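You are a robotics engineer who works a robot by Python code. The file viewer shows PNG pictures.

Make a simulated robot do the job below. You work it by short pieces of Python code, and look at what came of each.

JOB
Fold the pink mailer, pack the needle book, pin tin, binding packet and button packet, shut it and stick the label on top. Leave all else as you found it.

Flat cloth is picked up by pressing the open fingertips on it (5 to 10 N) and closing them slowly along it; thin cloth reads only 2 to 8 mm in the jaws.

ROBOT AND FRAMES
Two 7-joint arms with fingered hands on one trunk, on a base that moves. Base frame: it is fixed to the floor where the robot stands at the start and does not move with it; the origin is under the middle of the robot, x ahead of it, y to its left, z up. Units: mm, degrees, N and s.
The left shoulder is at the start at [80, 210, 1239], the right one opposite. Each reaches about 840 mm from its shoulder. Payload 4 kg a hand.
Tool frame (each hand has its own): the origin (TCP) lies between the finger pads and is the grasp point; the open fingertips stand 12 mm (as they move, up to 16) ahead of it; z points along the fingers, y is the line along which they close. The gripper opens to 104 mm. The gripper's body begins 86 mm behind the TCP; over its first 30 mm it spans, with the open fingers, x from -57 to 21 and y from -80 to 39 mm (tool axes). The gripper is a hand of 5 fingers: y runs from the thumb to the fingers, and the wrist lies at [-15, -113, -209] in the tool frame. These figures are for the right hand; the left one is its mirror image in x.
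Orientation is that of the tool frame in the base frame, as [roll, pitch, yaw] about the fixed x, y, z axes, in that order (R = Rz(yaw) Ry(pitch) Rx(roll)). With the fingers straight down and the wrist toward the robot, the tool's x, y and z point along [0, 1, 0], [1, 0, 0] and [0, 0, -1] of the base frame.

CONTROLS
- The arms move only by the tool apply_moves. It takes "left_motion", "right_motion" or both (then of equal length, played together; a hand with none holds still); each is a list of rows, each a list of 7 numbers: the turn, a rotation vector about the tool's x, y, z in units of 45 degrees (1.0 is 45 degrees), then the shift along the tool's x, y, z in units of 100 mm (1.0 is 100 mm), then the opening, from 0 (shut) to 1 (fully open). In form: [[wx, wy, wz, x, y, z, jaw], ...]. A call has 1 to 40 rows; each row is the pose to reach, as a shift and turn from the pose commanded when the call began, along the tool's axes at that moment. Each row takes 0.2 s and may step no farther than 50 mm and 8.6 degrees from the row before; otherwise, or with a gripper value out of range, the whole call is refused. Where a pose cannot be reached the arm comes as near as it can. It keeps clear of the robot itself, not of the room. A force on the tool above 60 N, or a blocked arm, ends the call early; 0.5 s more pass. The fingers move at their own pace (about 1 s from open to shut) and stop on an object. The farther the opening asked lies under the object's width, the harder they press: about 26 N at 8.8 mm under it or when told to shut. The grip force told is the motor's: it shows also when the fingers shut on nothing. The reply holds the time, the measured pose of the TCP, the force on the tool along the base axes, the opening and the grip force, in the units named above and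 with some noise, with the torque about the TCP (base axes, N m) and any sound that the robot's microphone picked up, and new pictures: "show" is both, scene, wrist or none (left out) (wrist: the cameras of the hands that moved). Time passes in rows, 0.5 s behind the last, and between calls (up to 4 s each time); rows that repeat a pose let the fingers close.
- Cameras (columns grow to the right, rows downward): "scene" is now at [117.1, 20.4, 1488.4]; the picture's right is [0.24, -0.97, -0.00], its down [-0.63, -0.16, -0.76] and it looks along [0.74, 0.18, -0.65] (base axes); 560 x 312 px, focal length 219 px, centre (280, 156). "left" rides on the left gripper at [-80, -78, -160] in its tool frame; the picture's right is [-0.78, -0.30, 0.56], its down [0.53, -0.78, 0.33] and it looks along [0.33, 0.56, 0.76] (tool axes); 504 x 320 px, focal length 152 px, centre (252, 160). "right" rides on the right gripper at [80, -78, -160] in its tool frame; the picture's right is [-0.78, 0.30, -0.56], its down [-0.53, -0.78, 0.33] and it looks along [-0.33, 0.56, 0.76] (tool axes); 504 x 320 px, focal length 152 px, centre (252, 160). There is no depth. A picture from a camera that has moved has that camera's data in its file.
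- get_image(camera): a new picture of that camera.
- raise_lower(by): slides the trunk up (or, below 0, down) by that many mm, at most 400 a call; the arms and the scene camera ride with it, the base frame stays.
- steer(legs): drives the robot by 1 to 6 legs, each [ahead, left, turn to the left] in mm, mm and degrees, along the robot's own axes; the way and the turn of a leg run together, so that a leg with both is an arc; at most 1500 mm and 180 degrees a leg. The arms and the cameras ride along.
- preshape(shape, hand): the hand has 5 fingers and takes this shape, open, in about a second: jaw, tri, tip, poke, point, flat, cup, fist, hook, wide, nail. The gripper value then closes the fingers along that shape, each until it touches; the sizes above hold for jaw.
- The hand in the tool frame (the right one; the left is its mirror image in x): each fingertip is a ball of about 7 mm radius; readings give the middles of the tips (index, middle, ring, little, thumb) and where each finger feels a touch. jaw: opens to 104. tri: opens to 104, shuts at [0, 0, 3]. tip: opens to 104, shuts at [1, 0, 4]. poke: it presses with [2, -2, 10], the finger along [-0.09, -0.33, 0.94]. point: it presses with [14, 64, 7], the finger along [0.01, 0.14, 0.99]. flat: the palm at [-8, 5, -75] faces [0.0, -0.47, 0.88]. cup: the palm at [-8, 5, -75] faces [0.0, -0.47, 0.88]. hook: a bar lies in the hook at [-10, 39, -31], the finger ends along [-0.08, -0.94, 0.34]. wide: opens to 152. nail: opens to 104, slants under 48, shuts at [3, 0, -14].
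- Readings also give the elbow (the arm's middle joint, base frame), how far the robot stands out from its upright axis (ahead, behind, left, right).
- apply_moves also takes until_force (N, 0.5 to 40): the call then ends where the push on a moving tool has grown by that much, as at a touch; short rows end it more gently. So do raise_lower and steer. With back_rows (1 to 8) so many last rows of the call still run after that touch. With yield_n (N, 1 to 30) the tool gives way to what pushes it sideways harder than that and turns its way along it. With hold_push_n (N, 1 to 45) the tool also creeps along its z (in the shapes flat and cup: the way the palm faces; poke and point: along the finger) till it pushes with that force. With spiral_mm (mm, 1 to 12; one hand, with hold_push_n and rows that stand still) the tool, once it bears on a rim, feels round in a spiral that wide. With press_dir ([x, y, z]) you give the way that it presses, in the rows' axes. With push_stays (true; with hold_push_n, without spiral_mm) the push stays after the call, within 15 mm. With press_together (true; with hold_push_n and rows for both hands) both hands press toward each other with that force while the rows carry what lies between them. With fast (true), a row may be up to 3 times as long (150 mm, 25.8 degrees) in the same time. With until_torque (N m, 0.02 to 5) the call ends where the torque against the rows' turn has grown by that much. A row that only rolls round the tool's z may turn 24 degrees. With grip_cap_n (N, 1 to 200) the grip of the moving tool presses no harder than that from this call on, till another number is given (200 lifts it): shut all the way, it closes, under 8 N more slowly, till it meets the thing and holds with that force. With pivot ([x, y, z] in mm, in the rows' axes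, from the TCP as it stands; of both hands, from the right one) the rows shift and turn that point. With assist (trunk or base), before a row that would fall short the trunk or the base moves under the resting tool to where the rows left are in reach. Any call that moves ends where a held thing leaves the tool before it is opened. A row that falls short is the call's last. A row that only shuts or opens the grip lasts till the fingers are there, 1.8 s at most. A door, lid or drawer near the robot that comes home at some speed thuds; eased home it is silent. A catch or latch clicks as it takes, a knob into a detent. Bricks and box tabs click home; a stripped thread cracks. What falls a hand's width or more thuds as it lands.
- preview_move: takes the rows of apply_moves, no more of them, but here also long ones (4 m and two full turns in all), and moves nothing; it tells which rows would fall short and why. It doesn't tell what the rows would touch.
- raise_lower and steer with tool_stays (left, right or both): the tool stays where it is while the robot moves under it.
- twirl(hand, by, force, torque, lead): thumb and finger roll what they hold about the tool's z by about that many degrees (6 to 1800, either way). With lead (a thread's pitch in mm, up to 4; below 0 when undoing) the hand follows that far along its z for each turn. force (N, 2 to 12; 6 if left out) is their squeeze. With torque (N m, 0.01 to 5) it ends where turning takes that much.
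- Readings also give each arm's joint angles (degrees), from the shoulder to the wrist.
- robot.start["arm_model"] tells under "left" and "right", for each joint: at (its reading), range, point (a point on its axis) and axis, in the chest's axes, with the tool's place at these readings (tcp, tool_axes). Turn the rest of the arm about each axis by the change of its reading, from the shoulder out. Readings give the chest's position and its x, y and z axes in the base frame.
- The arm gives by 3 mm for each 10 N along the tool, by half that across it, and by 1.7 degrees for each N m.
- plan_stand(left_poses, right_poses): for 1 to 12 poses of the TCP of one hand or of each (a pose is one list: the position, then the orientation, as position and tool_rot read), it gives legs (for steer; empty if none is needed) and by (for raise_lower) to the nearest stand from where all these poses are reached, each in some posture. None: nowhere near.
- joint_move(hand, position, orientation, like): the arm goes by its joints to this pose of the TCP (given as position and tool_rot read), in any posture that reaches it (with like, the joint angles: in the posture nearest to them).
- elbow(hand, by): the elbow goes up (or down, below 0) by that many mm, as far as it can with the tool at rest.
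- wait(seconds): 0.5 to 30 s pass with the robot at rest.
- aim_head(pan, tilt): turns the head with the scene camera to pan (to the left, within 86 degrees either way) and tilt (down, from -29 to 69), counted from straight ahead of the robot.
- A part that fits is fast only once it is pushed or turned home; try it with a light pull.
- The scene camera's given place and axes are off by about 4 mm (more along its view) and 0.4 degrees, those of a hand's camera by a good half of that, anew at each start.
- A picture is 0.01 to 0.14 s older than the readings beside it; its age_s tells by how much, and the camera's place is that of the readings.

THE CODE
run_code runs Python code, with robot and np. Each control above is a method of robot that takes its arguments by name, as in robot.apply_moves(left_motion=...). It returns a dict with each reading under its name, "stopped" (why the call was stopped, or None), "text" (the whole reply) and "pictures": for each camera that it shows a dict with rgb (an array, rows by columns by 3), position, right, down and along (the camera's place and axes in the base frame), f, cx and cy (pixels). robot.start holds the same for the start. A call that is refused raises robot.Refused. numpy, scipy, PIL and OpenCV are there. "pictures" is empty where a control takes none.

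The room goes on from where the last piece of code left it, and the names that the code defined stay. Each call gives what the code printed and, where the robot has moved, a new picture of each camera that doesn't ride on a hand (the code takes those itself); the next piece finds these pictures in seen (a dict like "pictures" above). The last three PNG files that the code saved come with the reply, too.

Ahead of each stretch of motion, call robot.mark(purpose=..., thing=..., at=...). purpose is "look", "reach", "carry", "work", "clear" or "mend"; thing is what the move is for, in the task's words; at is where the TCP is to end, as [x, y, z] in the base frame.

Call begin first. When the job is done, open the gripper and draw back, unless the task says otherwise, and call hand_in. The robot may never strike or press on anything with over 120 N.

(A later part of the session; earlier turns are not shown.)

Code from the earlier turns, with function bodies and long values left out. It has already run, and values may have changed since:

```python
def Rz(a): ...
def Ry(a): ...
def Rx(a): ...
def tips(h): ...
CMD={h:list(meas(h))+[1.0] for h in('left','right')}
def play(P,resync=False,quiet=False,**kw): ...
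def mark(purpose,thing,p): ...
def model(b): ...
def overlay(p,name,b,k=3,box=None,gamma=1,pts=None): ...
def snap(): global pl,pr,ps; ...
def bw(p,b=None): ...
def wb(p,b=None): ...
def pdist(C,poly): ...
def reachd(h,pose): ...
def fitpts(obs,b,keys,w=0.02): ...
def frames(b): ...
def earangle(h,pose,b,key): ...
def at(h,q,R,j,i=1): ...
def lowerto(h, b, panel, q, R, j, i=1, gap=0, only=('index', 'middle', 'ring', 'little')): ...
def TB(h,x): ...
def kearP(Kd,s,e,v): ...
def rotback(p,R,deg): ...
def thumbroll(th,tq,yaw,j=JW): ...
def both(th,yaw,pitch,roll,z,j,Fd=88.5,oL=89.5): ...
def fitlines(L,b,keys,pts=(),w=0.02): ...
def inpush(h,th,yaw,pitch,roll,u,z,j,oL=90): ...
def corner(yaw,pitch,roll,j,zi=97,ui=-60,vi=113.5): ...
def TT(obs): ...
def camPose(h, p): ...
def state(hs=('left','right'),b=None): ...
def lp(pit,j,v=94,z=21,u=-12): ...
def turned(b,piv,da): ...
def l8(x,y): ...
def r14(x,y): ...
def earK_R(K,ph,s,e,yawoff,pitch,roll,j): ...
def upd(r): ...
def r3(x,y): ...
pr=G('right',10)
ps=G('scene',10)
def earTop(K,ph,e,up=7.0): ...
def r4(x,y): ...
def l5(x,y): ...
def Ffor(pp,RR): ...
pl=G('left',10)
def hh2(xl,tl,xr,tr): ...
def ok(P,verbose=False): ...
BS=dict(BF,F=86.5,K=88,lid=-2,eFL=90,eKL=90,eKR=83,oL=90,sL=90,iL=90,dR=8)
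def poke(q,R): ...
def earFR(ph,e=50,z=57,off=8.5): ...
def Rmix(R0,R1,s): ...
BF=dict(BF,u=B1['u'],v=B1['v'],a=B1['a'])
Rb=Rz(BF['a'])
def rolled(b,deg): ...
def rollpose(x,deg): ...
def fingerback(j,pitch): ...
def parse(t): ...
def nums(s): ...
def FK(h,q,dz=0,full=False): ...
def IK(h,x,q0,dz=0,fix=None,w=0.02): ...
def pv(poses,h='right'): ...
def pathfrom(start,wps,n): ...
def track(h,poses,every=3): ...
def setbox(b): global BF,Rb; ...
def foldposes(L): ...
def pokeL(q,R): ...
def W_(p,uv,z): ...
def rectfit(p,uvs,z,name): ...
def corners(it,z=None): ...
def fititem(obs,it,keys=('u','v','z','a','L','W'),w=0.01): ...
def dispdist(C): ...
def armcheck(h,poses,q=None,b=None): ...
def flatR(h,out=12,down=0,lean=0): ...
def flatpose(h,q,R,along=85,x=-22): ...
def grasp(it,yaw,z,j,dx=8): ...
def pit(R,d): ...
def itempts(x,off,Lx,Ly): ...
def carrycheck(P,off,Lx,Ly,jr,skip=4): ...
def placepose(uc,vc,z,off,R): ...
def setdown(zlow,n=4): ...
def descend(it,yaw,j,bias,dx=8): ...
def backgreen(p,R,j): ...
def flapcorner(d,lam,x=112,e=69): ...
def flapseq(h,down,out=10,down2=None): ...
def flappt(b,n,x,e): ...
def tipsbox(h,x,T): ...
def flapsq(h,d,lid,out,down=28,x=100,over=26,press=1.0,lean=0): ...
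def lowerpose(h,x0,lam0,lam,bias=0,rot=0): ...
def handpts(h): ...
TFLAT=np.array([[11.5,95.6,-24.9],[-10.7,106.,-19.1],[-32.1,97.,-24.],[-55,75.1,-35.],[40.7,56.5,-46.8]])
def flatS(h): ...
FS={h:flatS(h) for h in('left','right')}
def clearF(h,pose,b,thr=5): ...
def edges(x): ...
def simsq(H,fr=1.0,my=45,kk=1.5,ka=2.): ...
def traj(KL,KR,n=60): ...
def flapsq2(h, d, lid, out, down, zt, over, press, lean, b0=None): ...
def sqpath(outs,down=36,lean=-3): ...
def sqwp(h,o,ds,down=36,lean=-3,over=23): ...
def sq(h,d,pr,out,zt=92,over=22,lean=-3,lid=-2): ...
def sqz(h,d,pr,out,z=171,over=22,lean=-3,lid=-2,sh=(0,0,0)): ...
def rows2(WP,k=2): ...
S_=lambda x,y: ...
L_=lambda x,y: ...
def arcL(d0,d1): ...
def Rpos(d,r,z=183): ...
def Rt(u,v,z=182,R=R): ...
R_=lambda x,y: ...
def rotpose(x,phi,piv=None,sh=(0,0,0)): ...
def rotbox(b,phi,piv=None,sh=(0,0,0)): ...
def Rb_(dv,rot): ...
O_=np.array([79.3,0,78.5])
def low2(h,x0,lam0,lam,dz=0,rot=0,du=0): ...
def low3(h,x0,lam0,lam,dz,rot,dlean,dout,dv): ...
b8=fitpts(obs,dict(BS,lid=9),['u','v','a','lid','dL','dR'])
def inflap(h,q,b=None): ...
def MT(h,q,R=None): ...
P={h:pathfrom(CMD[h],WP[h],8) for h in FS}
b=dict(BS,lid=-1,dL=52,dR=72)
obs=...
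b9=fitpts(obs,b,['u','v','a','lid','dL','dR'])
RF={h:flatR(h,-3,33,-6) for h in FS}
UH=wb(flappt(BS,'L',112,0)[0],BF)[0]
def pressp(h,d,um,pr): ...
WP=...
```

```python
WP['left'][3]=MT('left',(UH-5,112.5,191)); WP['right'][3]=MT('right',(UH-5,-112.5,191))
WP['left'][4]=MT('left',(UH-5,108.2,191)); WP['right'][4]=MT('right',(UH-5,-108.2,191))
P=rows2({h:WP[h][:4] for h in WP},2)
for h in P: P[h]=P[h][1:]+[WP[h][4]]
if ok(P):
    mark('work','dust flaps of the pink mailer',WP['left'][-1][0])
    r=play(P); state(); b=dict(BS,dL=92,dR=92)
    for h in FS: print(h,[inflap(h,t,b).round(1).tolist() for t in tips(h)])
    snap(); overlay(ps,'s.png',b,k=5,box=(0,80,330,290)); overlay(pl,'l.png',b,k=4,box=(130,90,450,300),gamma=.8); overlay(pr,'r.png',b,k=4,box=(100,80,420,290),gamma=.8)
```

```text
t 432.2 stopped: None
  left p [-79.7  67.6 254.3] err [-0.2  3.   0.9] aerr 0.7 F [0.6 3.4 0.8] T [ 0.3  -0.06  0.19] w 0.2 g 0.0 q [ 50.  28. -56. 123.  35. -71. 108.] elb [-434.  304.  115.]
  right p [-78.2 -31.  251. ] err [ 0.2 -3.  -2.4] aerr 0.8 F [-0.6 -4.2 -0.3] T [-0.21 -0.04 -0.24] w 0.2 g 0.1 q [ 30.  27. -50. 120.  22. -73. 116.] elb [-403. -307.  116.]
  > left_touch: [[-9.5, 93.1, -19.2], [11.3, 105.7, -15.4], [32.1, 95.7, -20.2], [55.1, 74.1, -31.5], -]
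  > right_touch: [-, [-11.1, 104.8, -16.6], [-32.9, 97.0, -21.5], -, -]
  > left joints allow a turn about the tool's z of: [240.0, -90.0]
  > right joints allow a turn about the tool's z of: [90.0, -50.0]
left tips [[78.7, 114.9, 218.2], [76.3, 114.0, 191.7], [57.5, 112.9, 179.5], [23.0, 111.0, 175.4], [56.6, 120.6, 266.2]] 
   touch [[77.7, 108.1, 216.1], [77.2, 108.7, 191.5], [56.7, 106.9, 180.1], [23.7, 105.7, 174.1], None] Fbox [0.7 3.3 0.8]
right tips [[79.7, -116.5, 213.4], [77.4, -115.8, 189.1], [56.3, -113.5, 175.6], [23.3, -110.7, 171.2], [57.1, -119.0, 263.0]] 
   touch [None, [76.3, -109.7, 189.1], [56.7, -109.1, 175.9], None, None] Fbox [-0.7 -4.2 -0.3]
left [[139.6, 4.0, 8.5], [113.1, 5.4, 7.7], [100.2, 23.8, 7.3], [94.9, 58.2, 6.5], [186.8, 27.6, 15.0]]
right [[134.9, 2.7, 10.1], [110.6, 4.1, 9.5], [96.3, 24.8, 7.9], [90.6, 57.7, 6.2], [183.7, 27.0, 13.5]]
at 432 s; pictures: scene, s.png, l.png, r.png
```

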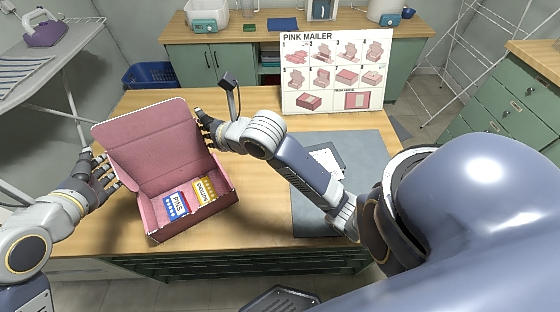

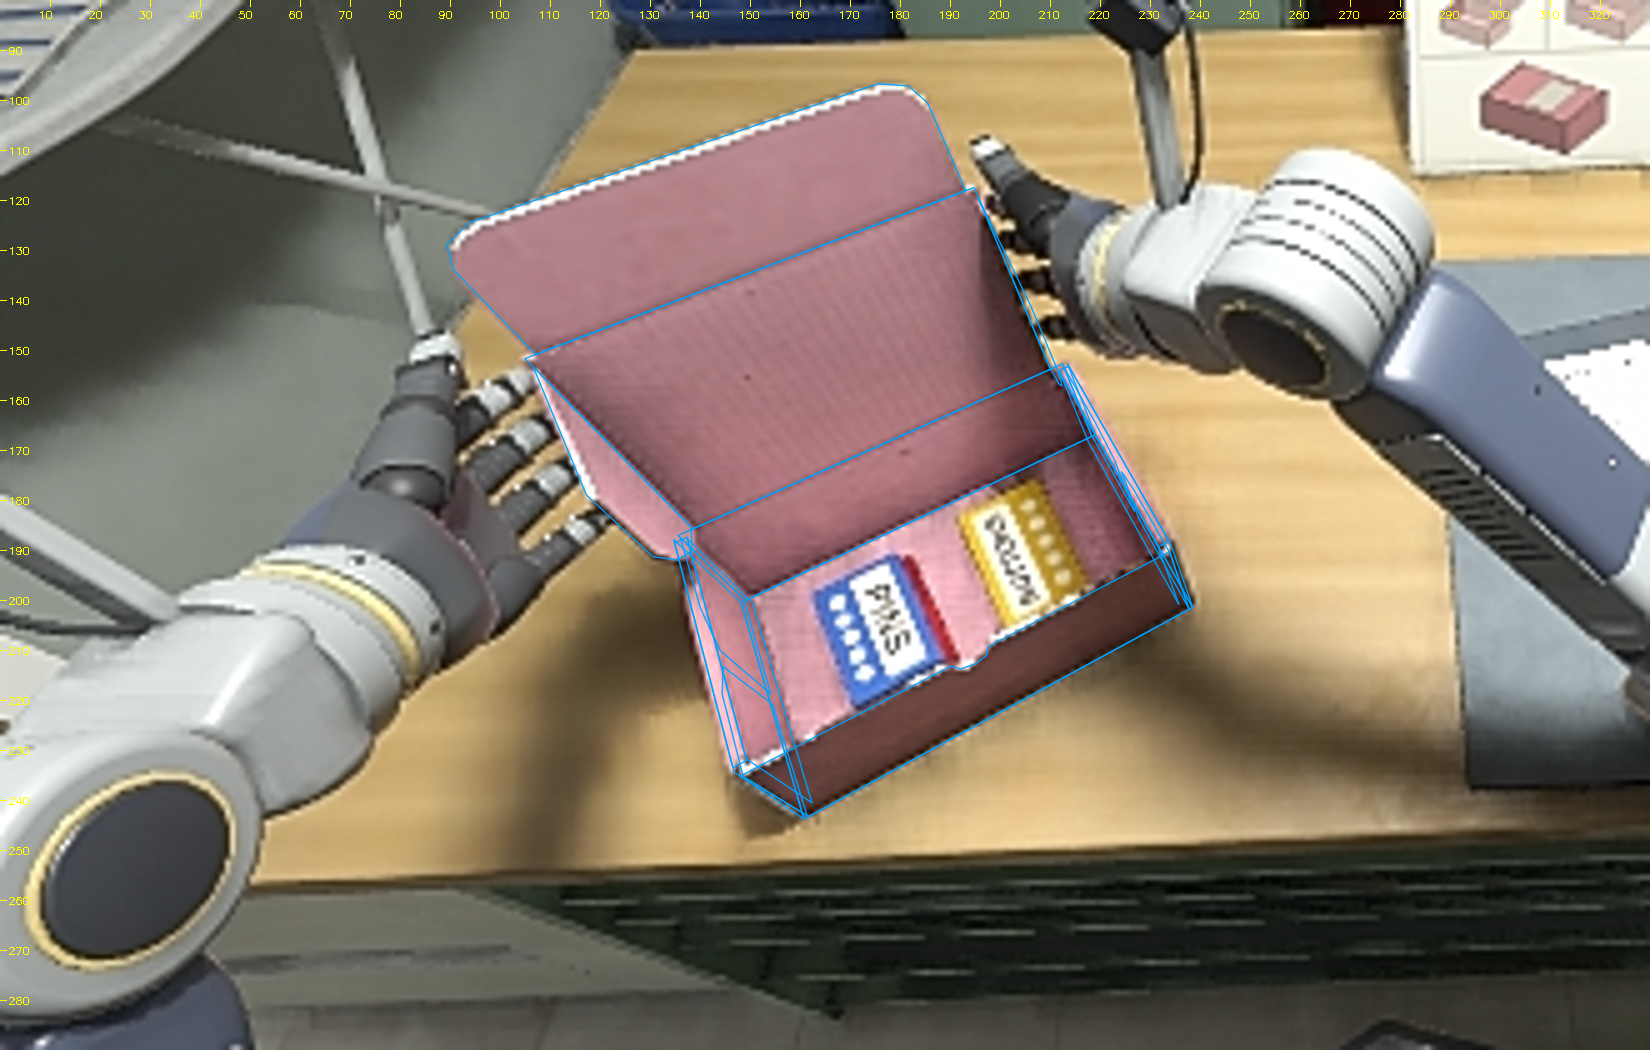

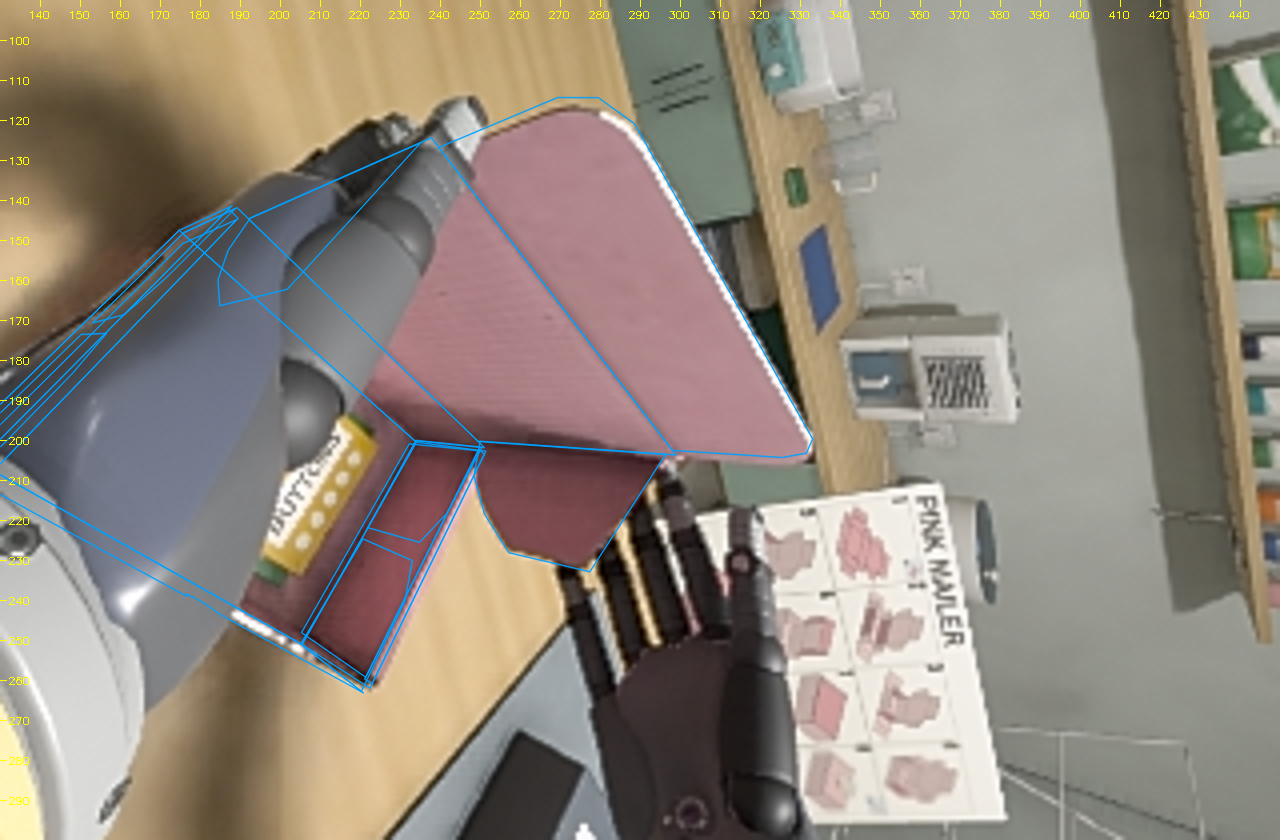

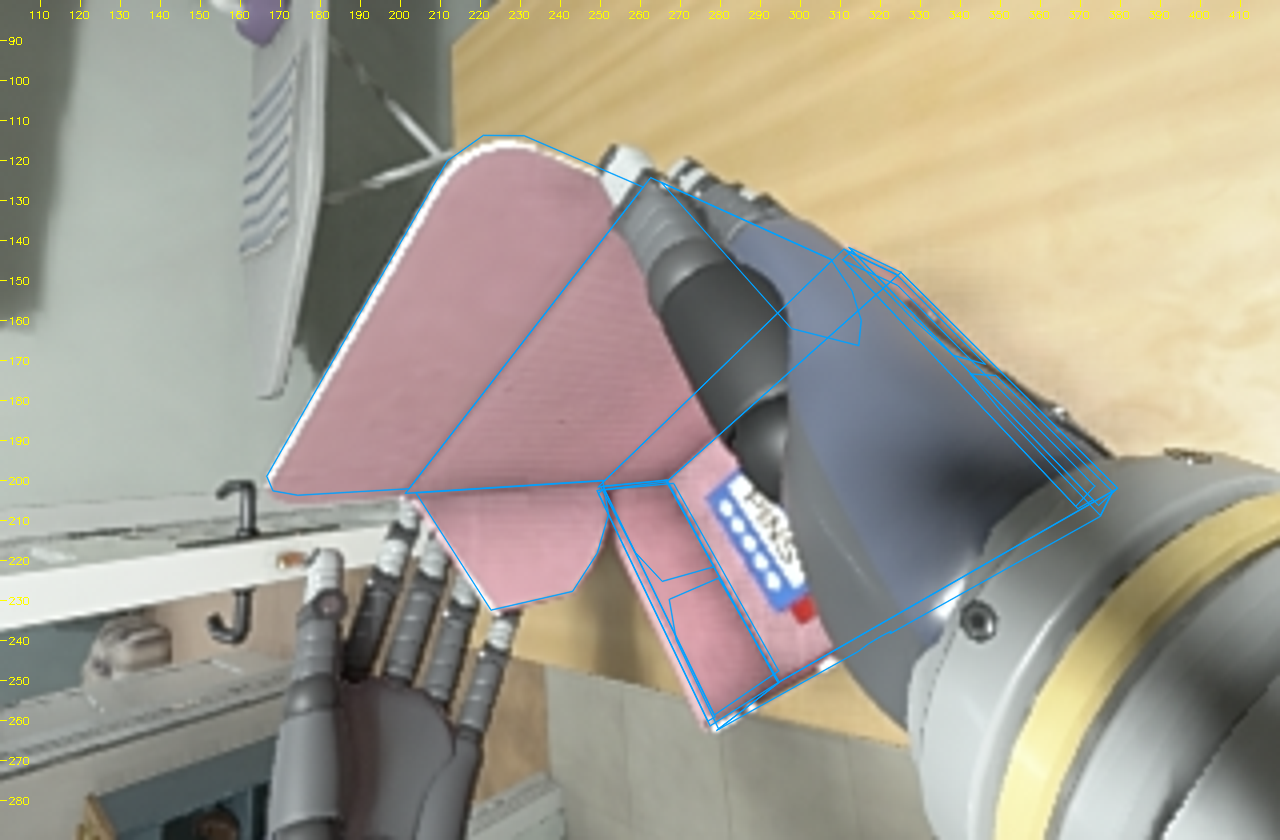

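```python
BS.update(dL=92,dR=92); X0={h:list(CMD[h]) for h in FS}; L0=BS['lid']
def low4(h,lam,bias,rot,dlean,dv):
    x0=X0[h]; s=1 if h=='left' else -1; tip=(TFLAT[1]*.85+TFLAT[2]*.15)*[-s,1,1]; q=wb(x0[0]+x0[1]@tip,BF)
    v2=Ry(-(lam-L0))@(q-O_); rad=v2*[1,0,1]; v2=v2-bias*rad/np.linalg.norm(rad); R=Rb@Ry(-rot)@Rx(s*dlean)@Rb.T@x0[1]
    return [bw(O_+v2+[0,-s*dv,0],BF)-R@tip,R,1.0]
SCH=[(-1,.5,0,0,5),(4,2.5,3,-.5,5.3),(11,3.3,7,-1,5.3),(18,3.3,11,-1.5,5.3),(26,3,14,-2,5.3),(33,2.5,16,-2,5),(40,2,17,-2,4.5),(46,2,18,-2,4)]
WPall={h:[low4(h,*s_) for s_ in SCH] for h in FS}
for h in FS:
    for s_,x in list(zip(SCH,WPall[h]))[4:]: print(s_[0],h,round(reachd(h,x)),tipsbox(h,x,TFLAT)[3:].round().tolist(),{k:v for k,v in clearF(h,x,dict(BS,lid=s_[0]),3).items() if not k.endswith(('dL','dR'))})
P=rows2(WPall); track('left',P['left'],5); track('right',P['right'],5); armcheck('right',P['right'])
if ok(P):
    P={h:P[h][:10] for h in P}
    mark('work','lid of the pink mailer',WPall['left'][4][0])
    r=play(P); state(); b=dict(BS,lid=25)
    for h in FS: print(h,[inflap(h,t,b).round(1).tolist() for t in tips(h)])
    snap(); overlay(ps,'s.png',b,k=5,box=(0,80,330,290)); overlay(pl,'l.png',b,k=4,box=(130,90,450,300),gamma=.8); overlay(pr,'r.png',b,k=4,box=(100,80,420,290),gamma=.8)
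```

```text
26 left 219 [[-19.0, 100.0, 144.0], [-8.0, 113.0, 241.0]] {'index>lid': -0.5, 'indextip>lid': -6.5, 'middle>lid': 2.6, 'middletip>lid': -3.5}
33 left 219 [[-30.0, 100.0, 136.0], [-22.0, 113.0, 233.0]] {'index>lid': -2.0, 'indextip>lid': -5.5, 'middle>lid': 2.1, 'middletip>lid': -3.5, 'thumbtip>tuck': 1.8}
40 left 219 [[-39.0, 101.0, 127.0], [-34.0, 114.0, 224.0]] {'index>lid': -2.5, 'indextip>lid': -3.6, 'middle>lid': 1.6, 'middletip>lid': -3.4, 'thumb>tuck': 2.3, 'thumbtip>tuck': -1.6}
46 left 223 [[-47.0, 101.0, 118.0], [-43.0, 114.0, 215.0]] {'index>lid': -1.6, 'indextip>lid': -1.8, 'middle>lid': 1.1, 'middletip>lid': -3.3, 'thumb>tuck': -3.6, 'thumbtip>tuck': -0.9}
26 right 229 [[-19.0, -100.0, 144.0], [-8.0, -113.0, 241.0]] {'index>lid': -0.5, 'indextip>lid': -6.5, 'middle>lid': 2.6, 'middletip>lid': -3.5}
33 right 228 [[-30.0, -100.0, 136.0], [-22.0, -113.0, 233.0]] {'index>lid': -2.0, 'indextip>lid': -5.5, 'middle>lid': 2.1, 'middletip>lid': -3.5, 'thumbtip>tuck': 1.8}
40 right 229 [[-39.0, -101.0, 127.0], [-34.0, -114.0, 224.0]] {'index>lid': -2.5, 'indextip>lid': -3.6, 'middle>lid': 1.6, 'middletip>lid': -3.4, 'thumb>tuck': 2.3, 'thumbtip>tuck': -1.6}
46 right 232 [[-47.0, -101.0, 118.0], [-43.0, -114.0, 215.0]] {'index>lid': -1.6, 'indextip>lid': -1.8, 'middle>lid': 1.1, 'middletip>lid': -3.3, 'thumb>tuck': -3.6, 'thumbtip>tuck': -0.9}
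   0 [ 49.  28. -56. 122.  36. -71. 108.] 0.0 elb [-433.  304.  118.]
   5 [ 60.   8. -61. 127.  32. -65.  89.] 0.0 elb [-506.  228.   88.]
   10 [ 57. -22. -44. 130.  43. -61.  50.] 0.0 elb [-587.   92.  115.]
   15 [ 53. -33. -32. 129.  55. -60.  30.] 0.0 elb [-621.   56.  144.]
   0 [ 29.  28. -50. 120.  22. -72. 116.] 0.0 elb [-402. -303.  115.]
   5 [ 35.  10. -55. 125.  16. -61. 103.] 0.0 elb [-482. -265.   90.]
   10 [ 33. -17. -44. 128.  23. -46.  70.] 0.0 elb [-599. -184.  105.]
   15 [ 24. -28. -32. 127.  36. -36.  52.] 0.0 elb [-651. -175.  129.]
right forearm to disp 62 table 44 box 179; q6 -72..-36 q end [ 24. -28. -32. 127.  36. -36.  52.]
t 434.7 stopped: None
  left p [-140.2   63.7  222.7] err [1.4 3.  1.3] aerr 2.3 F [0.2 8.7 3.2] T [ 0.54 -0.18  0.62] w 0.2 g 0.1 q [ 64. -22. -51. 130.  38. -62.  51.] elb [-576.   86.  114.]
  right p [-139.2  -31.9  222.6] err [ 1.3 -6.2  1.2] aerr 1.8 F [ 0.3 -8.8  1.3] T [-0.42 -0.16 -0.59] w 96.0 g 0.0 q [ 41. -16. -51. 128.  20. -48.  72.] elb [-591. -176.  106.]
  > left_touch: [[-10.2, 93.0, -19.4], [11.4, 106.0, -16.2], [34.2, 96.2, -19.4], -, -]
  > right_touch: [[10.6, 92.9, -19.4], [-11.7, 104.9, -14.8], -, -, -]
  > left joints allow a turn about the tool's z of: [220.0, -160.0]
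  > right joints allow a turn about the tool's z of: [100.0, -30.0]
left tips [[24.9, 111.3, 202.7], [28.5, 110.4, 177.1], [11.8, 107.2, 159.7], [-19.2, 106.2, 147.6], [-9.7, 118.4, 244.1]] 
   touch [[23.7, 105.8, 202.0], [29.3, 106.5, 177.3], [12.6, 102.7, 159.0], None, None] Fbox [0.3 8.7 3.2]
right tips [[25.5, -114.1, 203.1], [28.1, -112.5, 177.1], [12.3, -110.2, 159.6], [-18.2, -109.1, 146.6], [-9.2, -119.9, 243.9]] 
   touch [[24.1, -108.4, 202.1], [29.2, -107.3, 176.9], None, None, None] Fbox [ 0.2 -8.8  1.3]
left [[135.0, -2.3, 4.7], [110.2, 4.8, 4.1], [101.0, 27.3, 1.7], [102.6, 60.5, 1.8], [186.9, 12.2, 12.3]]
right [[135.1, -3.1, 7.4], [110.4, 5.1, 6.2], [100.8, 26.8, 4.7], [101.3, 59.9, 4.6], [186.5, 11.8, 13.8]]
at 435 s; pictures: scene, s.png, l.png, r.png
```

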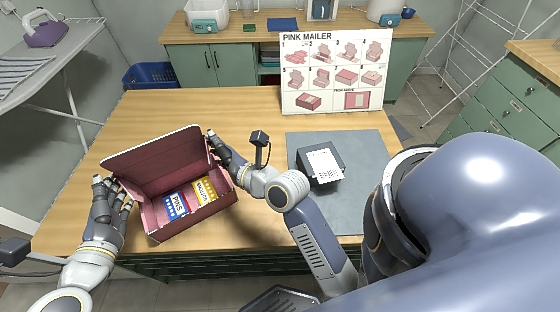

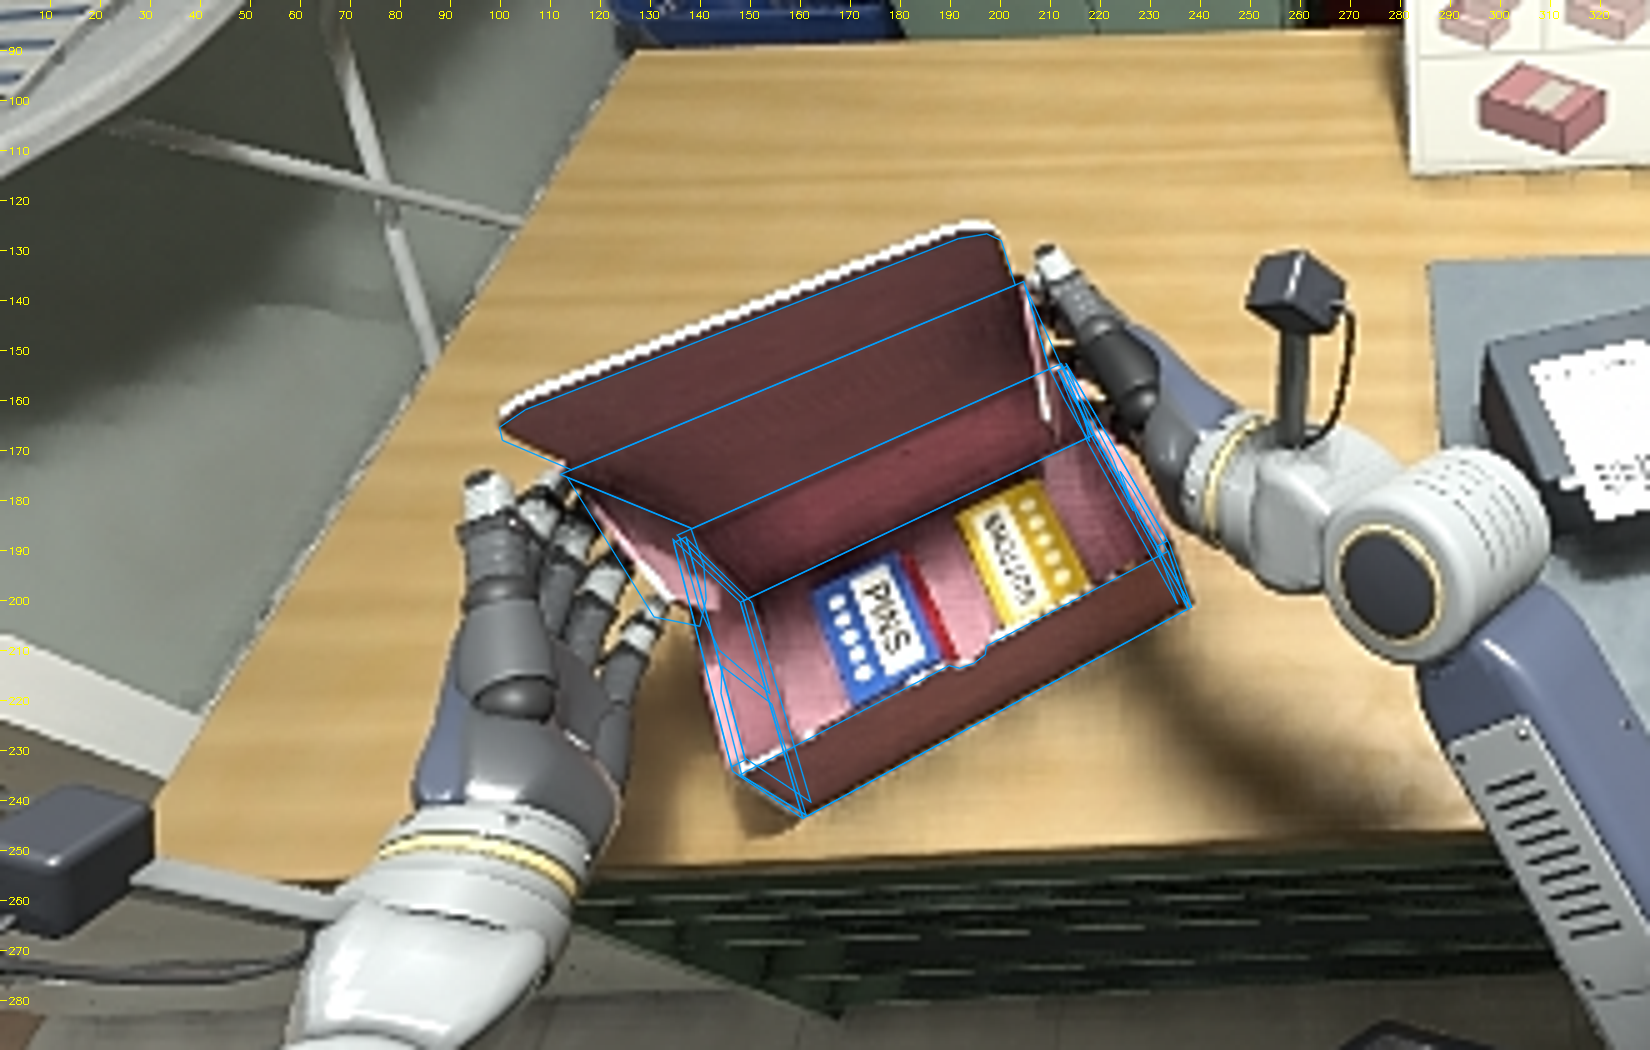

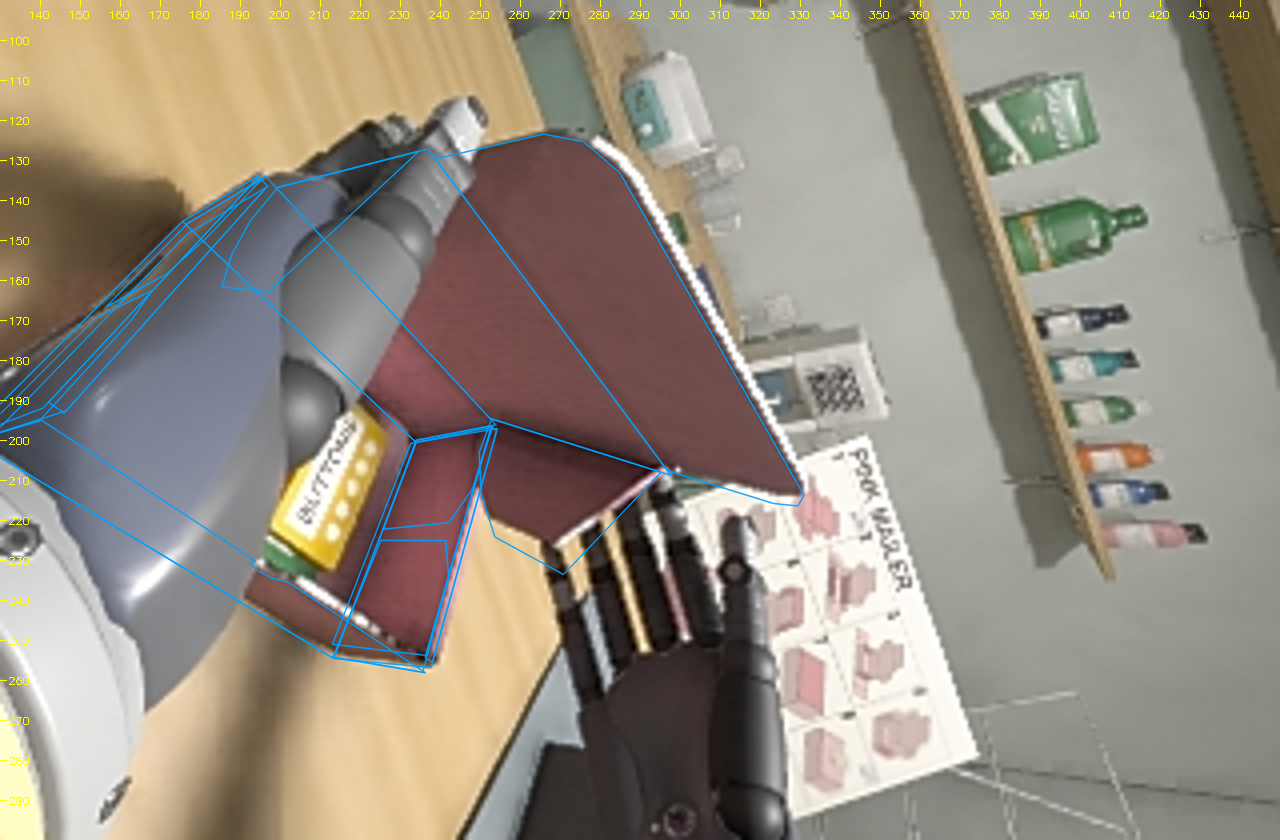

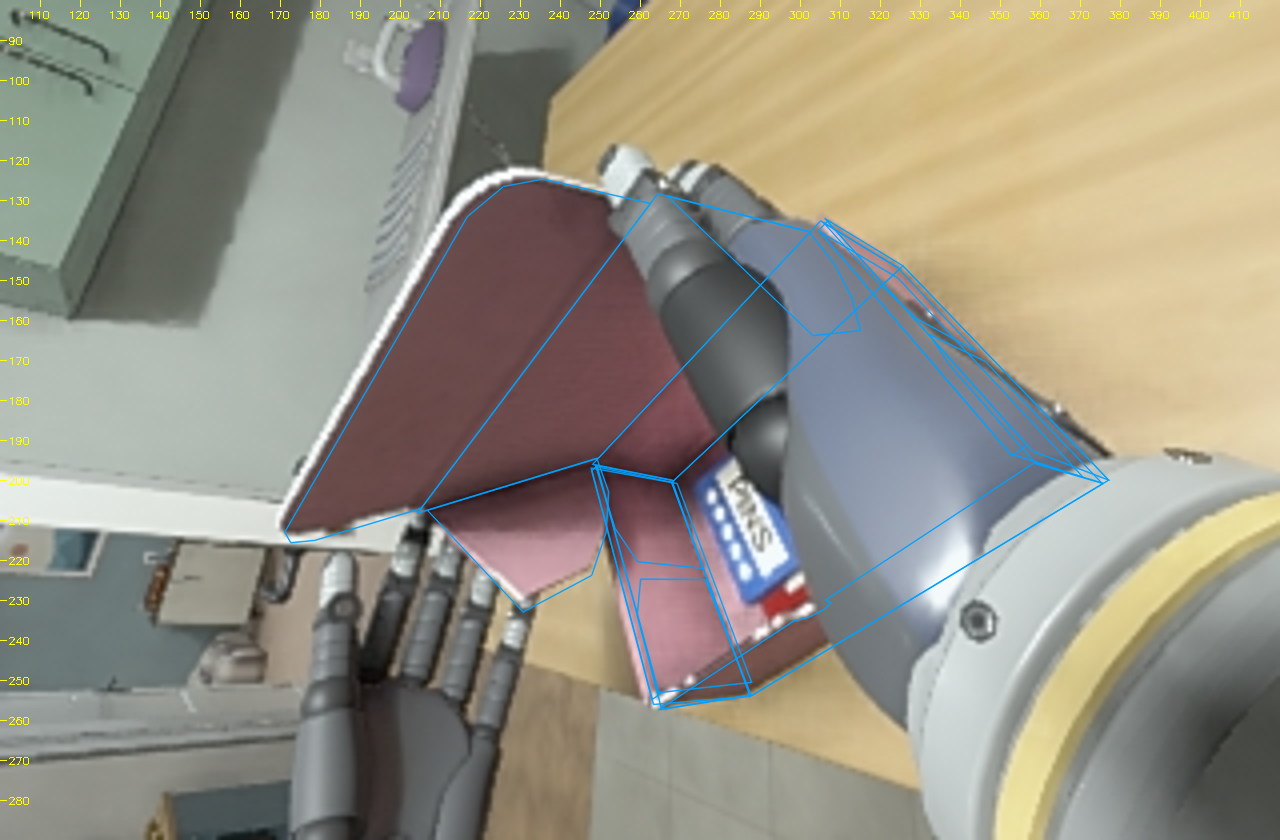

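```python
def low5(h,lam,bias,rot,dlean,dv,dout):
    x=low4(h,lam,bias,rot,dlean,dv); s=1 if h=='left' else -1; tip=TFLAT[1]*[-s,1,1]; t=x[0]+x[1]@tip; R=Rz(s*dout)@x[1]
    return [t-R@tip,R,1.0]
SCH=[(33,2.5,16,-2,4.8,-3),(40,2,17,-2,4.3,-5.5),(47,2,18,-2,4,-7)]
WP={h:[low5(h,*s_) for s_ in SCH] for h in FS}
P=rows2(WP); track('left',P['left'],2); track('right',P['right'],5)
if ok(P,True):
    mark('work','lid of the pink mailer',WP['left'][-1][0])
    r=play(P); state(); b=dict(BS,lid=45)
    for h in FS: print(h,[inflap(h,t,b).round(1).tolist() for t in tips(h)])
    snap(); overlay(ps,'s.png',b,k=5,box=(0,80,330,290)); overlay(pl,'l.png',b,k=4,box=(130,90,450,300),gamma=.7); overlay(pr,'r.png',b,k=4,box=(100,80,420,290),gamma=.7)
```

```text
0 [ 64. -22. -48. 129.  44. -65.  48.] 0.0 elb [-578.   88.  113.]
   2 [ 63. -24. -42. 128.  52. -69.  39.] 0.0 elb [-584.   77.  119.]
   4 [ 63. -26. -37. 127.  57. -72.  33.] 0.0 elb [-588.   68.  124.]
   5 [ 63. -27. -34. 126.  59. -74.  30.] 0.0 elb [-589.   63.  127.]
   0 [ 40. -17. -47. 127.  28. -49.  66.] 0.0 elb [-596. -174.  104.]
   5 [ 35. -25. -31. 126.  51. -51.  40.] 0.0 elb [-634. -154.  123.]
every row is in reach
t 436.5 stopped: None
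  left p [-180.6   74.   192.1] err [1.7 2.1 0.9] aerr 2.0 F [1.  5.6 1.5] T [ 0.37 -0.21  0.48] w 96.2 g 0.1 q [ 61. -29. -32. 127.  60. -72.  28.] elb [-594.   56.  131.]
  right p [-180.2  -42.2  190.2] err [ 0.7 -4.4 -1. ] aerr 1.6 F [-0.2 -5.8  0.1] T [-0.23 -0.13 -0.52] w 96.0 g 0.1 q [ 33. -27. -29. 127.  50. -49.  39.] elb [-643. -155.  131.]
  > left_touch: [-, [9.8, 105.3, -14.9], -, -, -]
  > right_touch: [[11.0, 93.5, -19.6], [-9.9, 104.6, -13.3], -, -, -]
  > left joints allow a turn about the tool's z of: [0.0, -130.0]
  > right joints allow a turn about the tool's z of: [120.0, -210.0]
left tips [[-6.7, 112.2, 176.9], [-2.4, 110.7, 153.8], [-18.4, 108.4, 133.5], [-47.5, 112.1, 119.1], [-42.7, 123.9, 216.0]] 
   touch [None, [-1.1, 105.3, 153.5], None, None, None] Fbox [1.1 5.6 1.5]
right tips [[-8.0, -115.4, 174.5], [-4.7, -110.4, 149.0], [-18.5, -111.9, 130.1], [-48.0, -113.8, 115.9], [-43.6, -124.8, 213.4]] 
   touch [[-8.9, -109.2, 174.1], [-2.4, -105.5, 150.8], None, None, None] Fbox [-0.3 -5.8  0.1]
left [[129.5, -7.7, 5.4], [109.9, 5.3, 4.4], [106.5, 30.9, 3.0], [116.2, 61.7, 7.8], [182.7, -9.3, 17.1]]
right [[128.7, -5.3, 8.7], [108.1, 10.3, 4.3], [104.1, 33.2, 6.6], [114.3, 64.2, 9.5], [181.4, -7.0, 18.0]]
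at 437 s; pictures: scene, s.png, l.png, r.png
```

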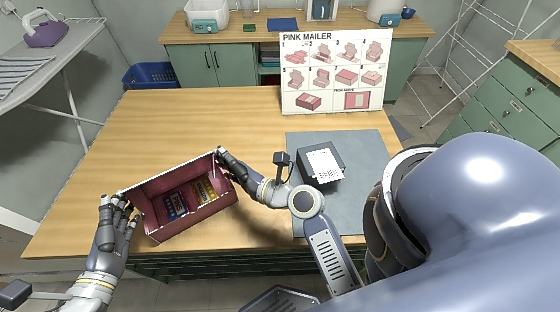

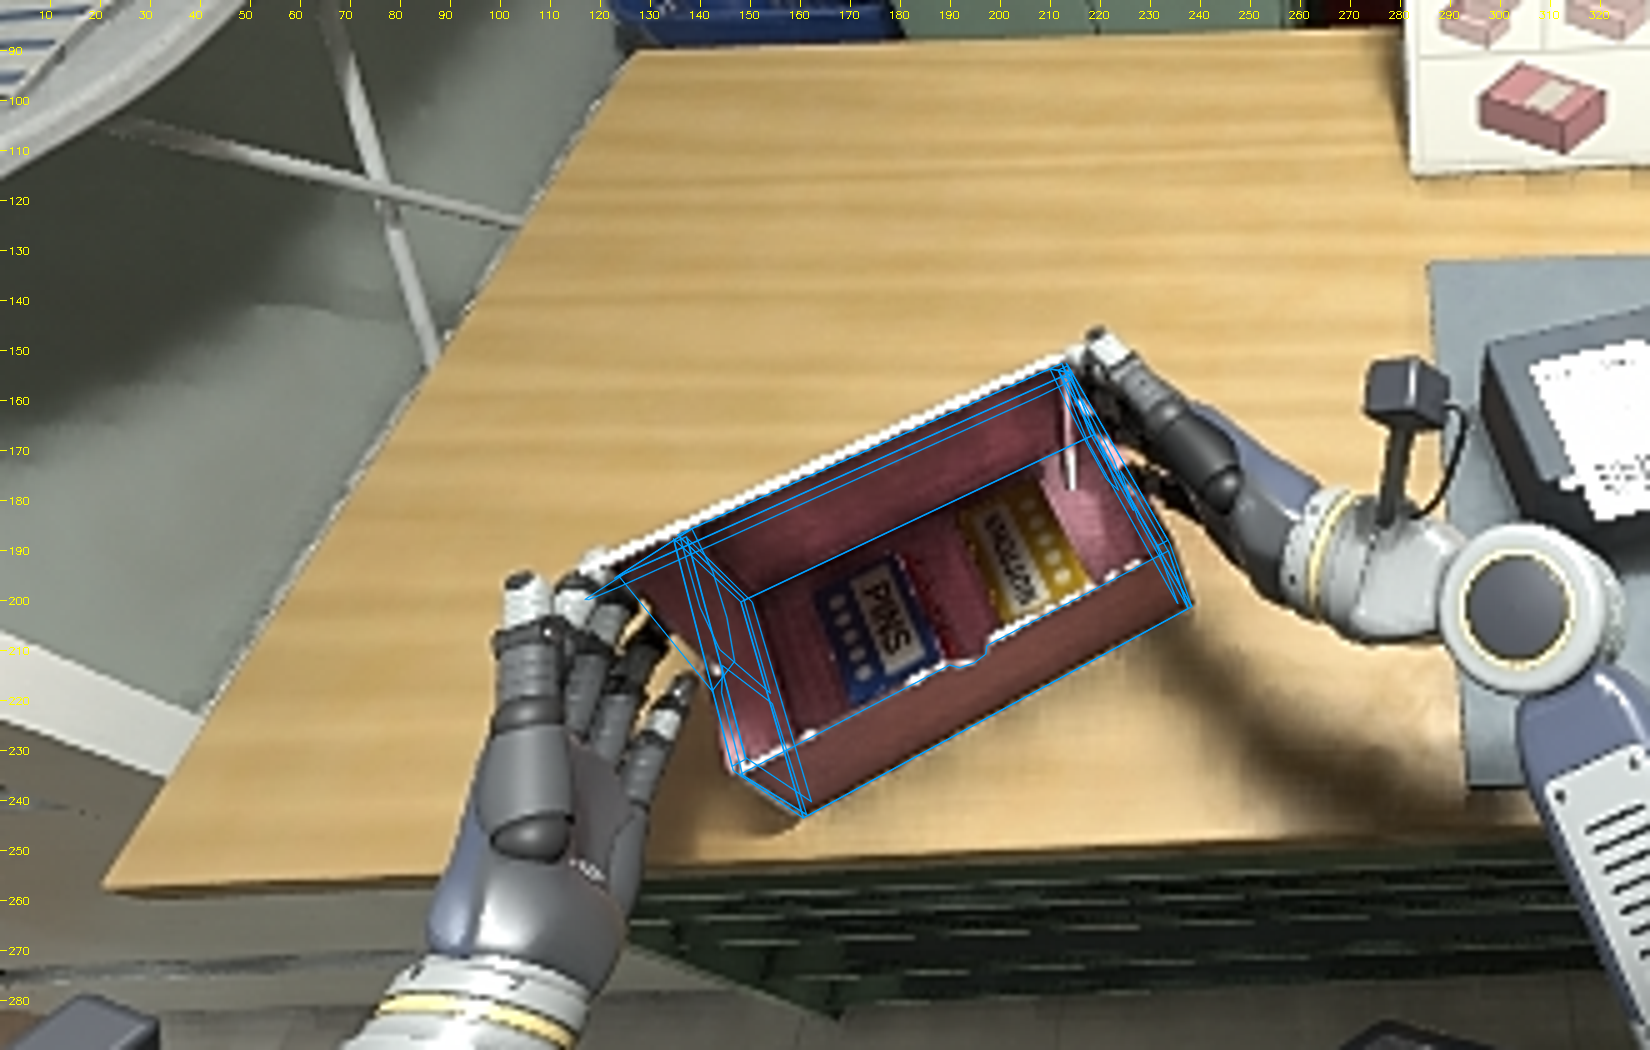

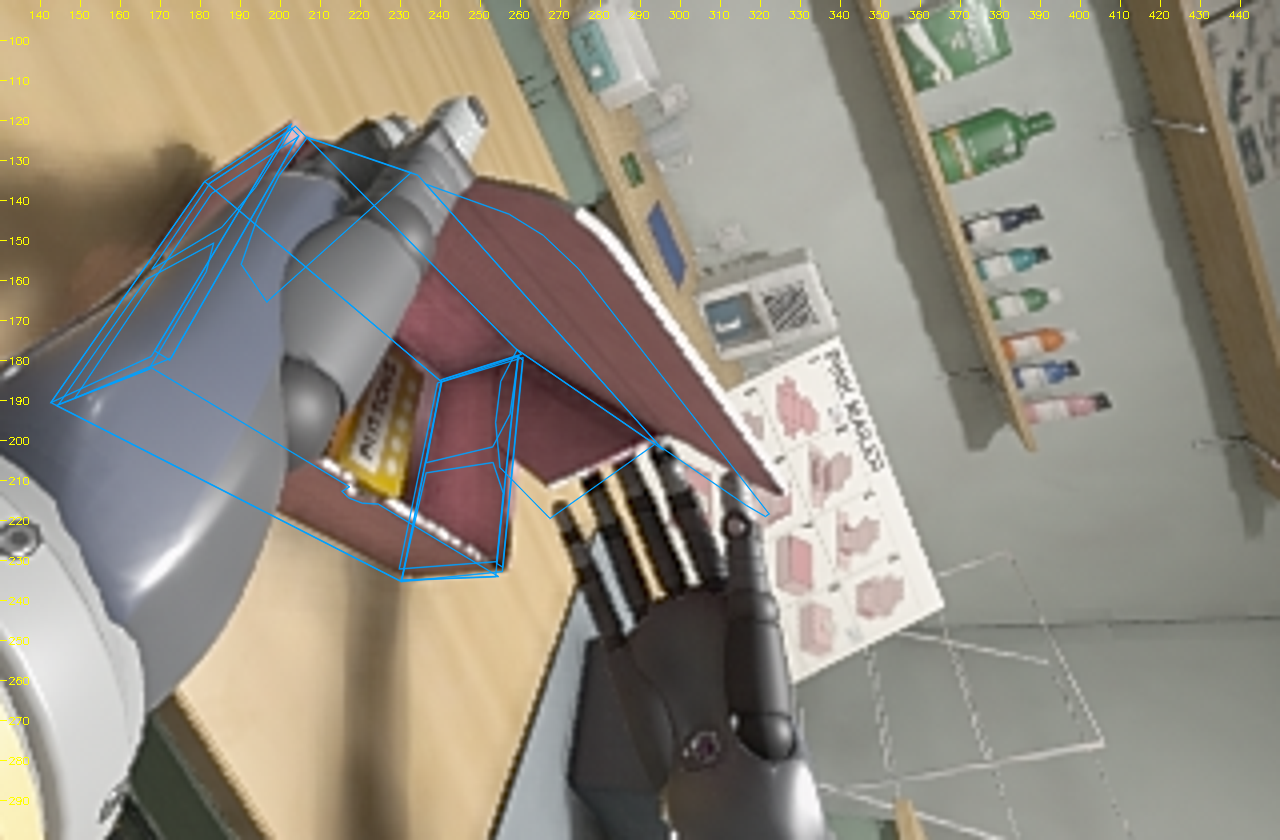

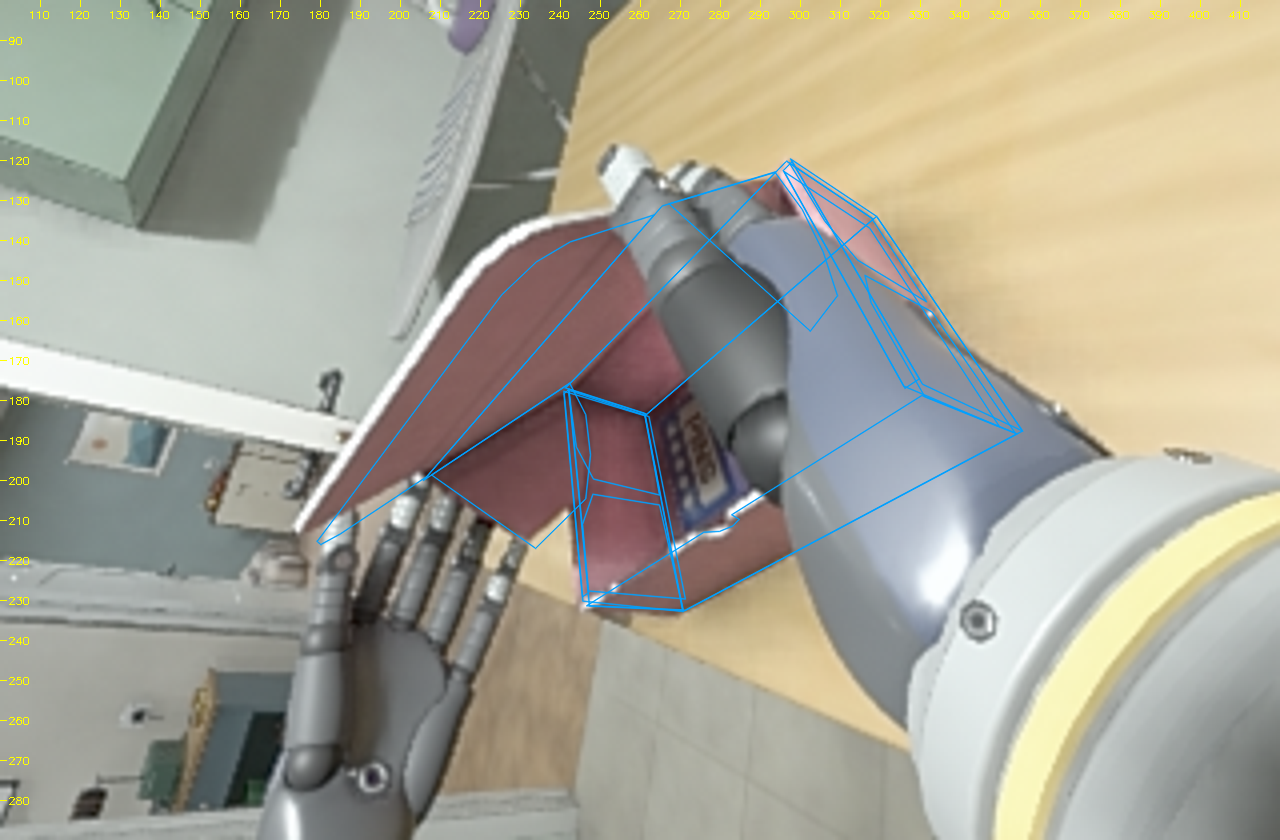

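```python
SCH=[(54,1.5,18,-2.5,4,-11),(61,1,17,-3,4,-15)]
WP={h:[low5(h,*s_) for s_ in SCH] for h in FS}
for h in FS:
    x=WP[h][-1]; print(h,round(reachd(h,x)),tipsbox(h,x,TFLAT).round().tolist(),{k:v for k,v in clearF(h,x,dict(BS,lid=57),10).items() if not k.endswith(('dL','dR'))})
P=rows2(WP); track('left',P['left'],2); track('right',P['right'],5)
if ok(P,True):
    mark('work','lid of the pink mailer',WP['left'][-1][0])
    r=play(P); state(); b=dict(BS,lid=56)
    for h in FS: print(h,[inflap(h,t,b).round(1).tolist() for t in tips(h)])
    snap(); overlay(ps,'s.png',b,k=5,box=(0,80,330,290)); overlay(pl,'l.png',b,k=4,box=(130,90,450,300),gamma=.7); overlay(pr,'r.png',b,k=4,box=(100,80,420,290),gamma=.7)
```

```text
left 262 [[-22.0, 109.0, 152.0], [-18.0, 104.0, 128.0], [-33.0, 107.0, 110.0], [-63.0, 113.0, 95.0], [-53.0, 126.0, 192.0]] {'index>lid': 2.5, 'indextip>lid': -2.0, 'middle>lid': 7.1, 'middletip>lid': 4.6, 'littletip>oL': 9.1, 'littletip>sL': 8.6, 'littletip>iL': 8.8}
right 254 [[-22.0, -109.0, 152.0], [-18.0, -104.0, 128.0], [-33.0, -107.0, 110.0], [-63.0, -113.0, 95.0], [-53.0, -126.0, 192.0]] {'index>lid': 2.5, 'indextip>lid': -2.0, 'middle>lid': 7.1, 'middletip>lid': 4.6, 'littletip>oR': 9.1, 'littletip>sR': 8.6, 'littletip>iR': 8.8}
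   0 [ 61. -25. -31. 125.  62. -76.  29.] 0.0 elb [-588.   71.  123.]
   2 [ 62. -23. -29. 122.  66. -82.  27.] 0.0 elb [-580.   81.  116.]
   3 [ 62. -21. -28. 121.  68. -85.  27.] 0.0 elb [-576.   88.  113.]
   0 [ 33. -25. -27. 125.  55. -54.  37.] 0.0 elb [-634. -158.  122.]
   3 [ 33. -23. -20. 122.  64. -64.  32.] 0.0 elb [-625. -160.  117.]
every row is in reach
t 437.8 stopped: None
  left p [-201.3   88.4  171.9] err [1.4 3.1 0.3] aerr 1.9 F [1.4 5.8 1.5] T [ 0.24 -0.18  0.56] w 96.2 g 0.1 q [ 62. -23. -26. 122.  68. -84.  26.] elb [-578.   80.  120.]
  right p [-198.8  -53.8  170.1] err [ 2.3 -2.1 -1.5] aerr 1.4 F [-0.2 -5.2  1.5] T [-0.24 -0.11 -0.51] w 0.1 g 0.1 q [ 32. -25. -19. 124.  64. -63.  32.] elb [-628. -158.  120.]
  > left_touch: [-, [9.8, 104.8, -14.6], -, -, -]
  > right_touch: [[10.9, 95.5, -19.0], [-8.4, 102.8, -11.7], -, -, -]
  > left joints allow a turn about the tool's z of: [200.0, -140.0]
  > right joints allow a turn about the tool's z of: [130.0, -10.0]
left tips [[-20.4, 114.0, 154.2], [-17.8, 110.1, 129.7], [-31.9, 112.8, 110.7], [-61.9, 119.0, 97.0], [-53.5, 131.6, 193.6]] 
   touch [None, [-16.7, 105.6, 130.9], None, None, None] Fbox [1.5 5.8 1.5]
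right tips [[-19.8, -112.5, 151.5], [-18.9, -106.0, 126.8], [-31.8, -111.5, 107.4], [-61.0, -117.5, 93.9], [-52.5, -129.0, 191.1]] 
   touch [[-19.6, -107.8, 150.5], [-17.2, -101.2, 129.7], None, None, None] Fbox [-0.3 -5.2  1.5]
left [[123.9, -5.9, 7.3], [107.7, 12.8, 4.1], [108.4, 36.4, 7.6], [125.1, 64.5, 14.7], [173.6, -19.8, 24.4]]
right [[121.9, -3.9, 5.9], [107.0, 15.9, 0.0], [106.4, 39.0, 6.4], [122.6, 66.6, 13.3], [171.4, -18.2, 21.9]]
at 438 s; pictures: scene, s.png, l.png, r.png
```

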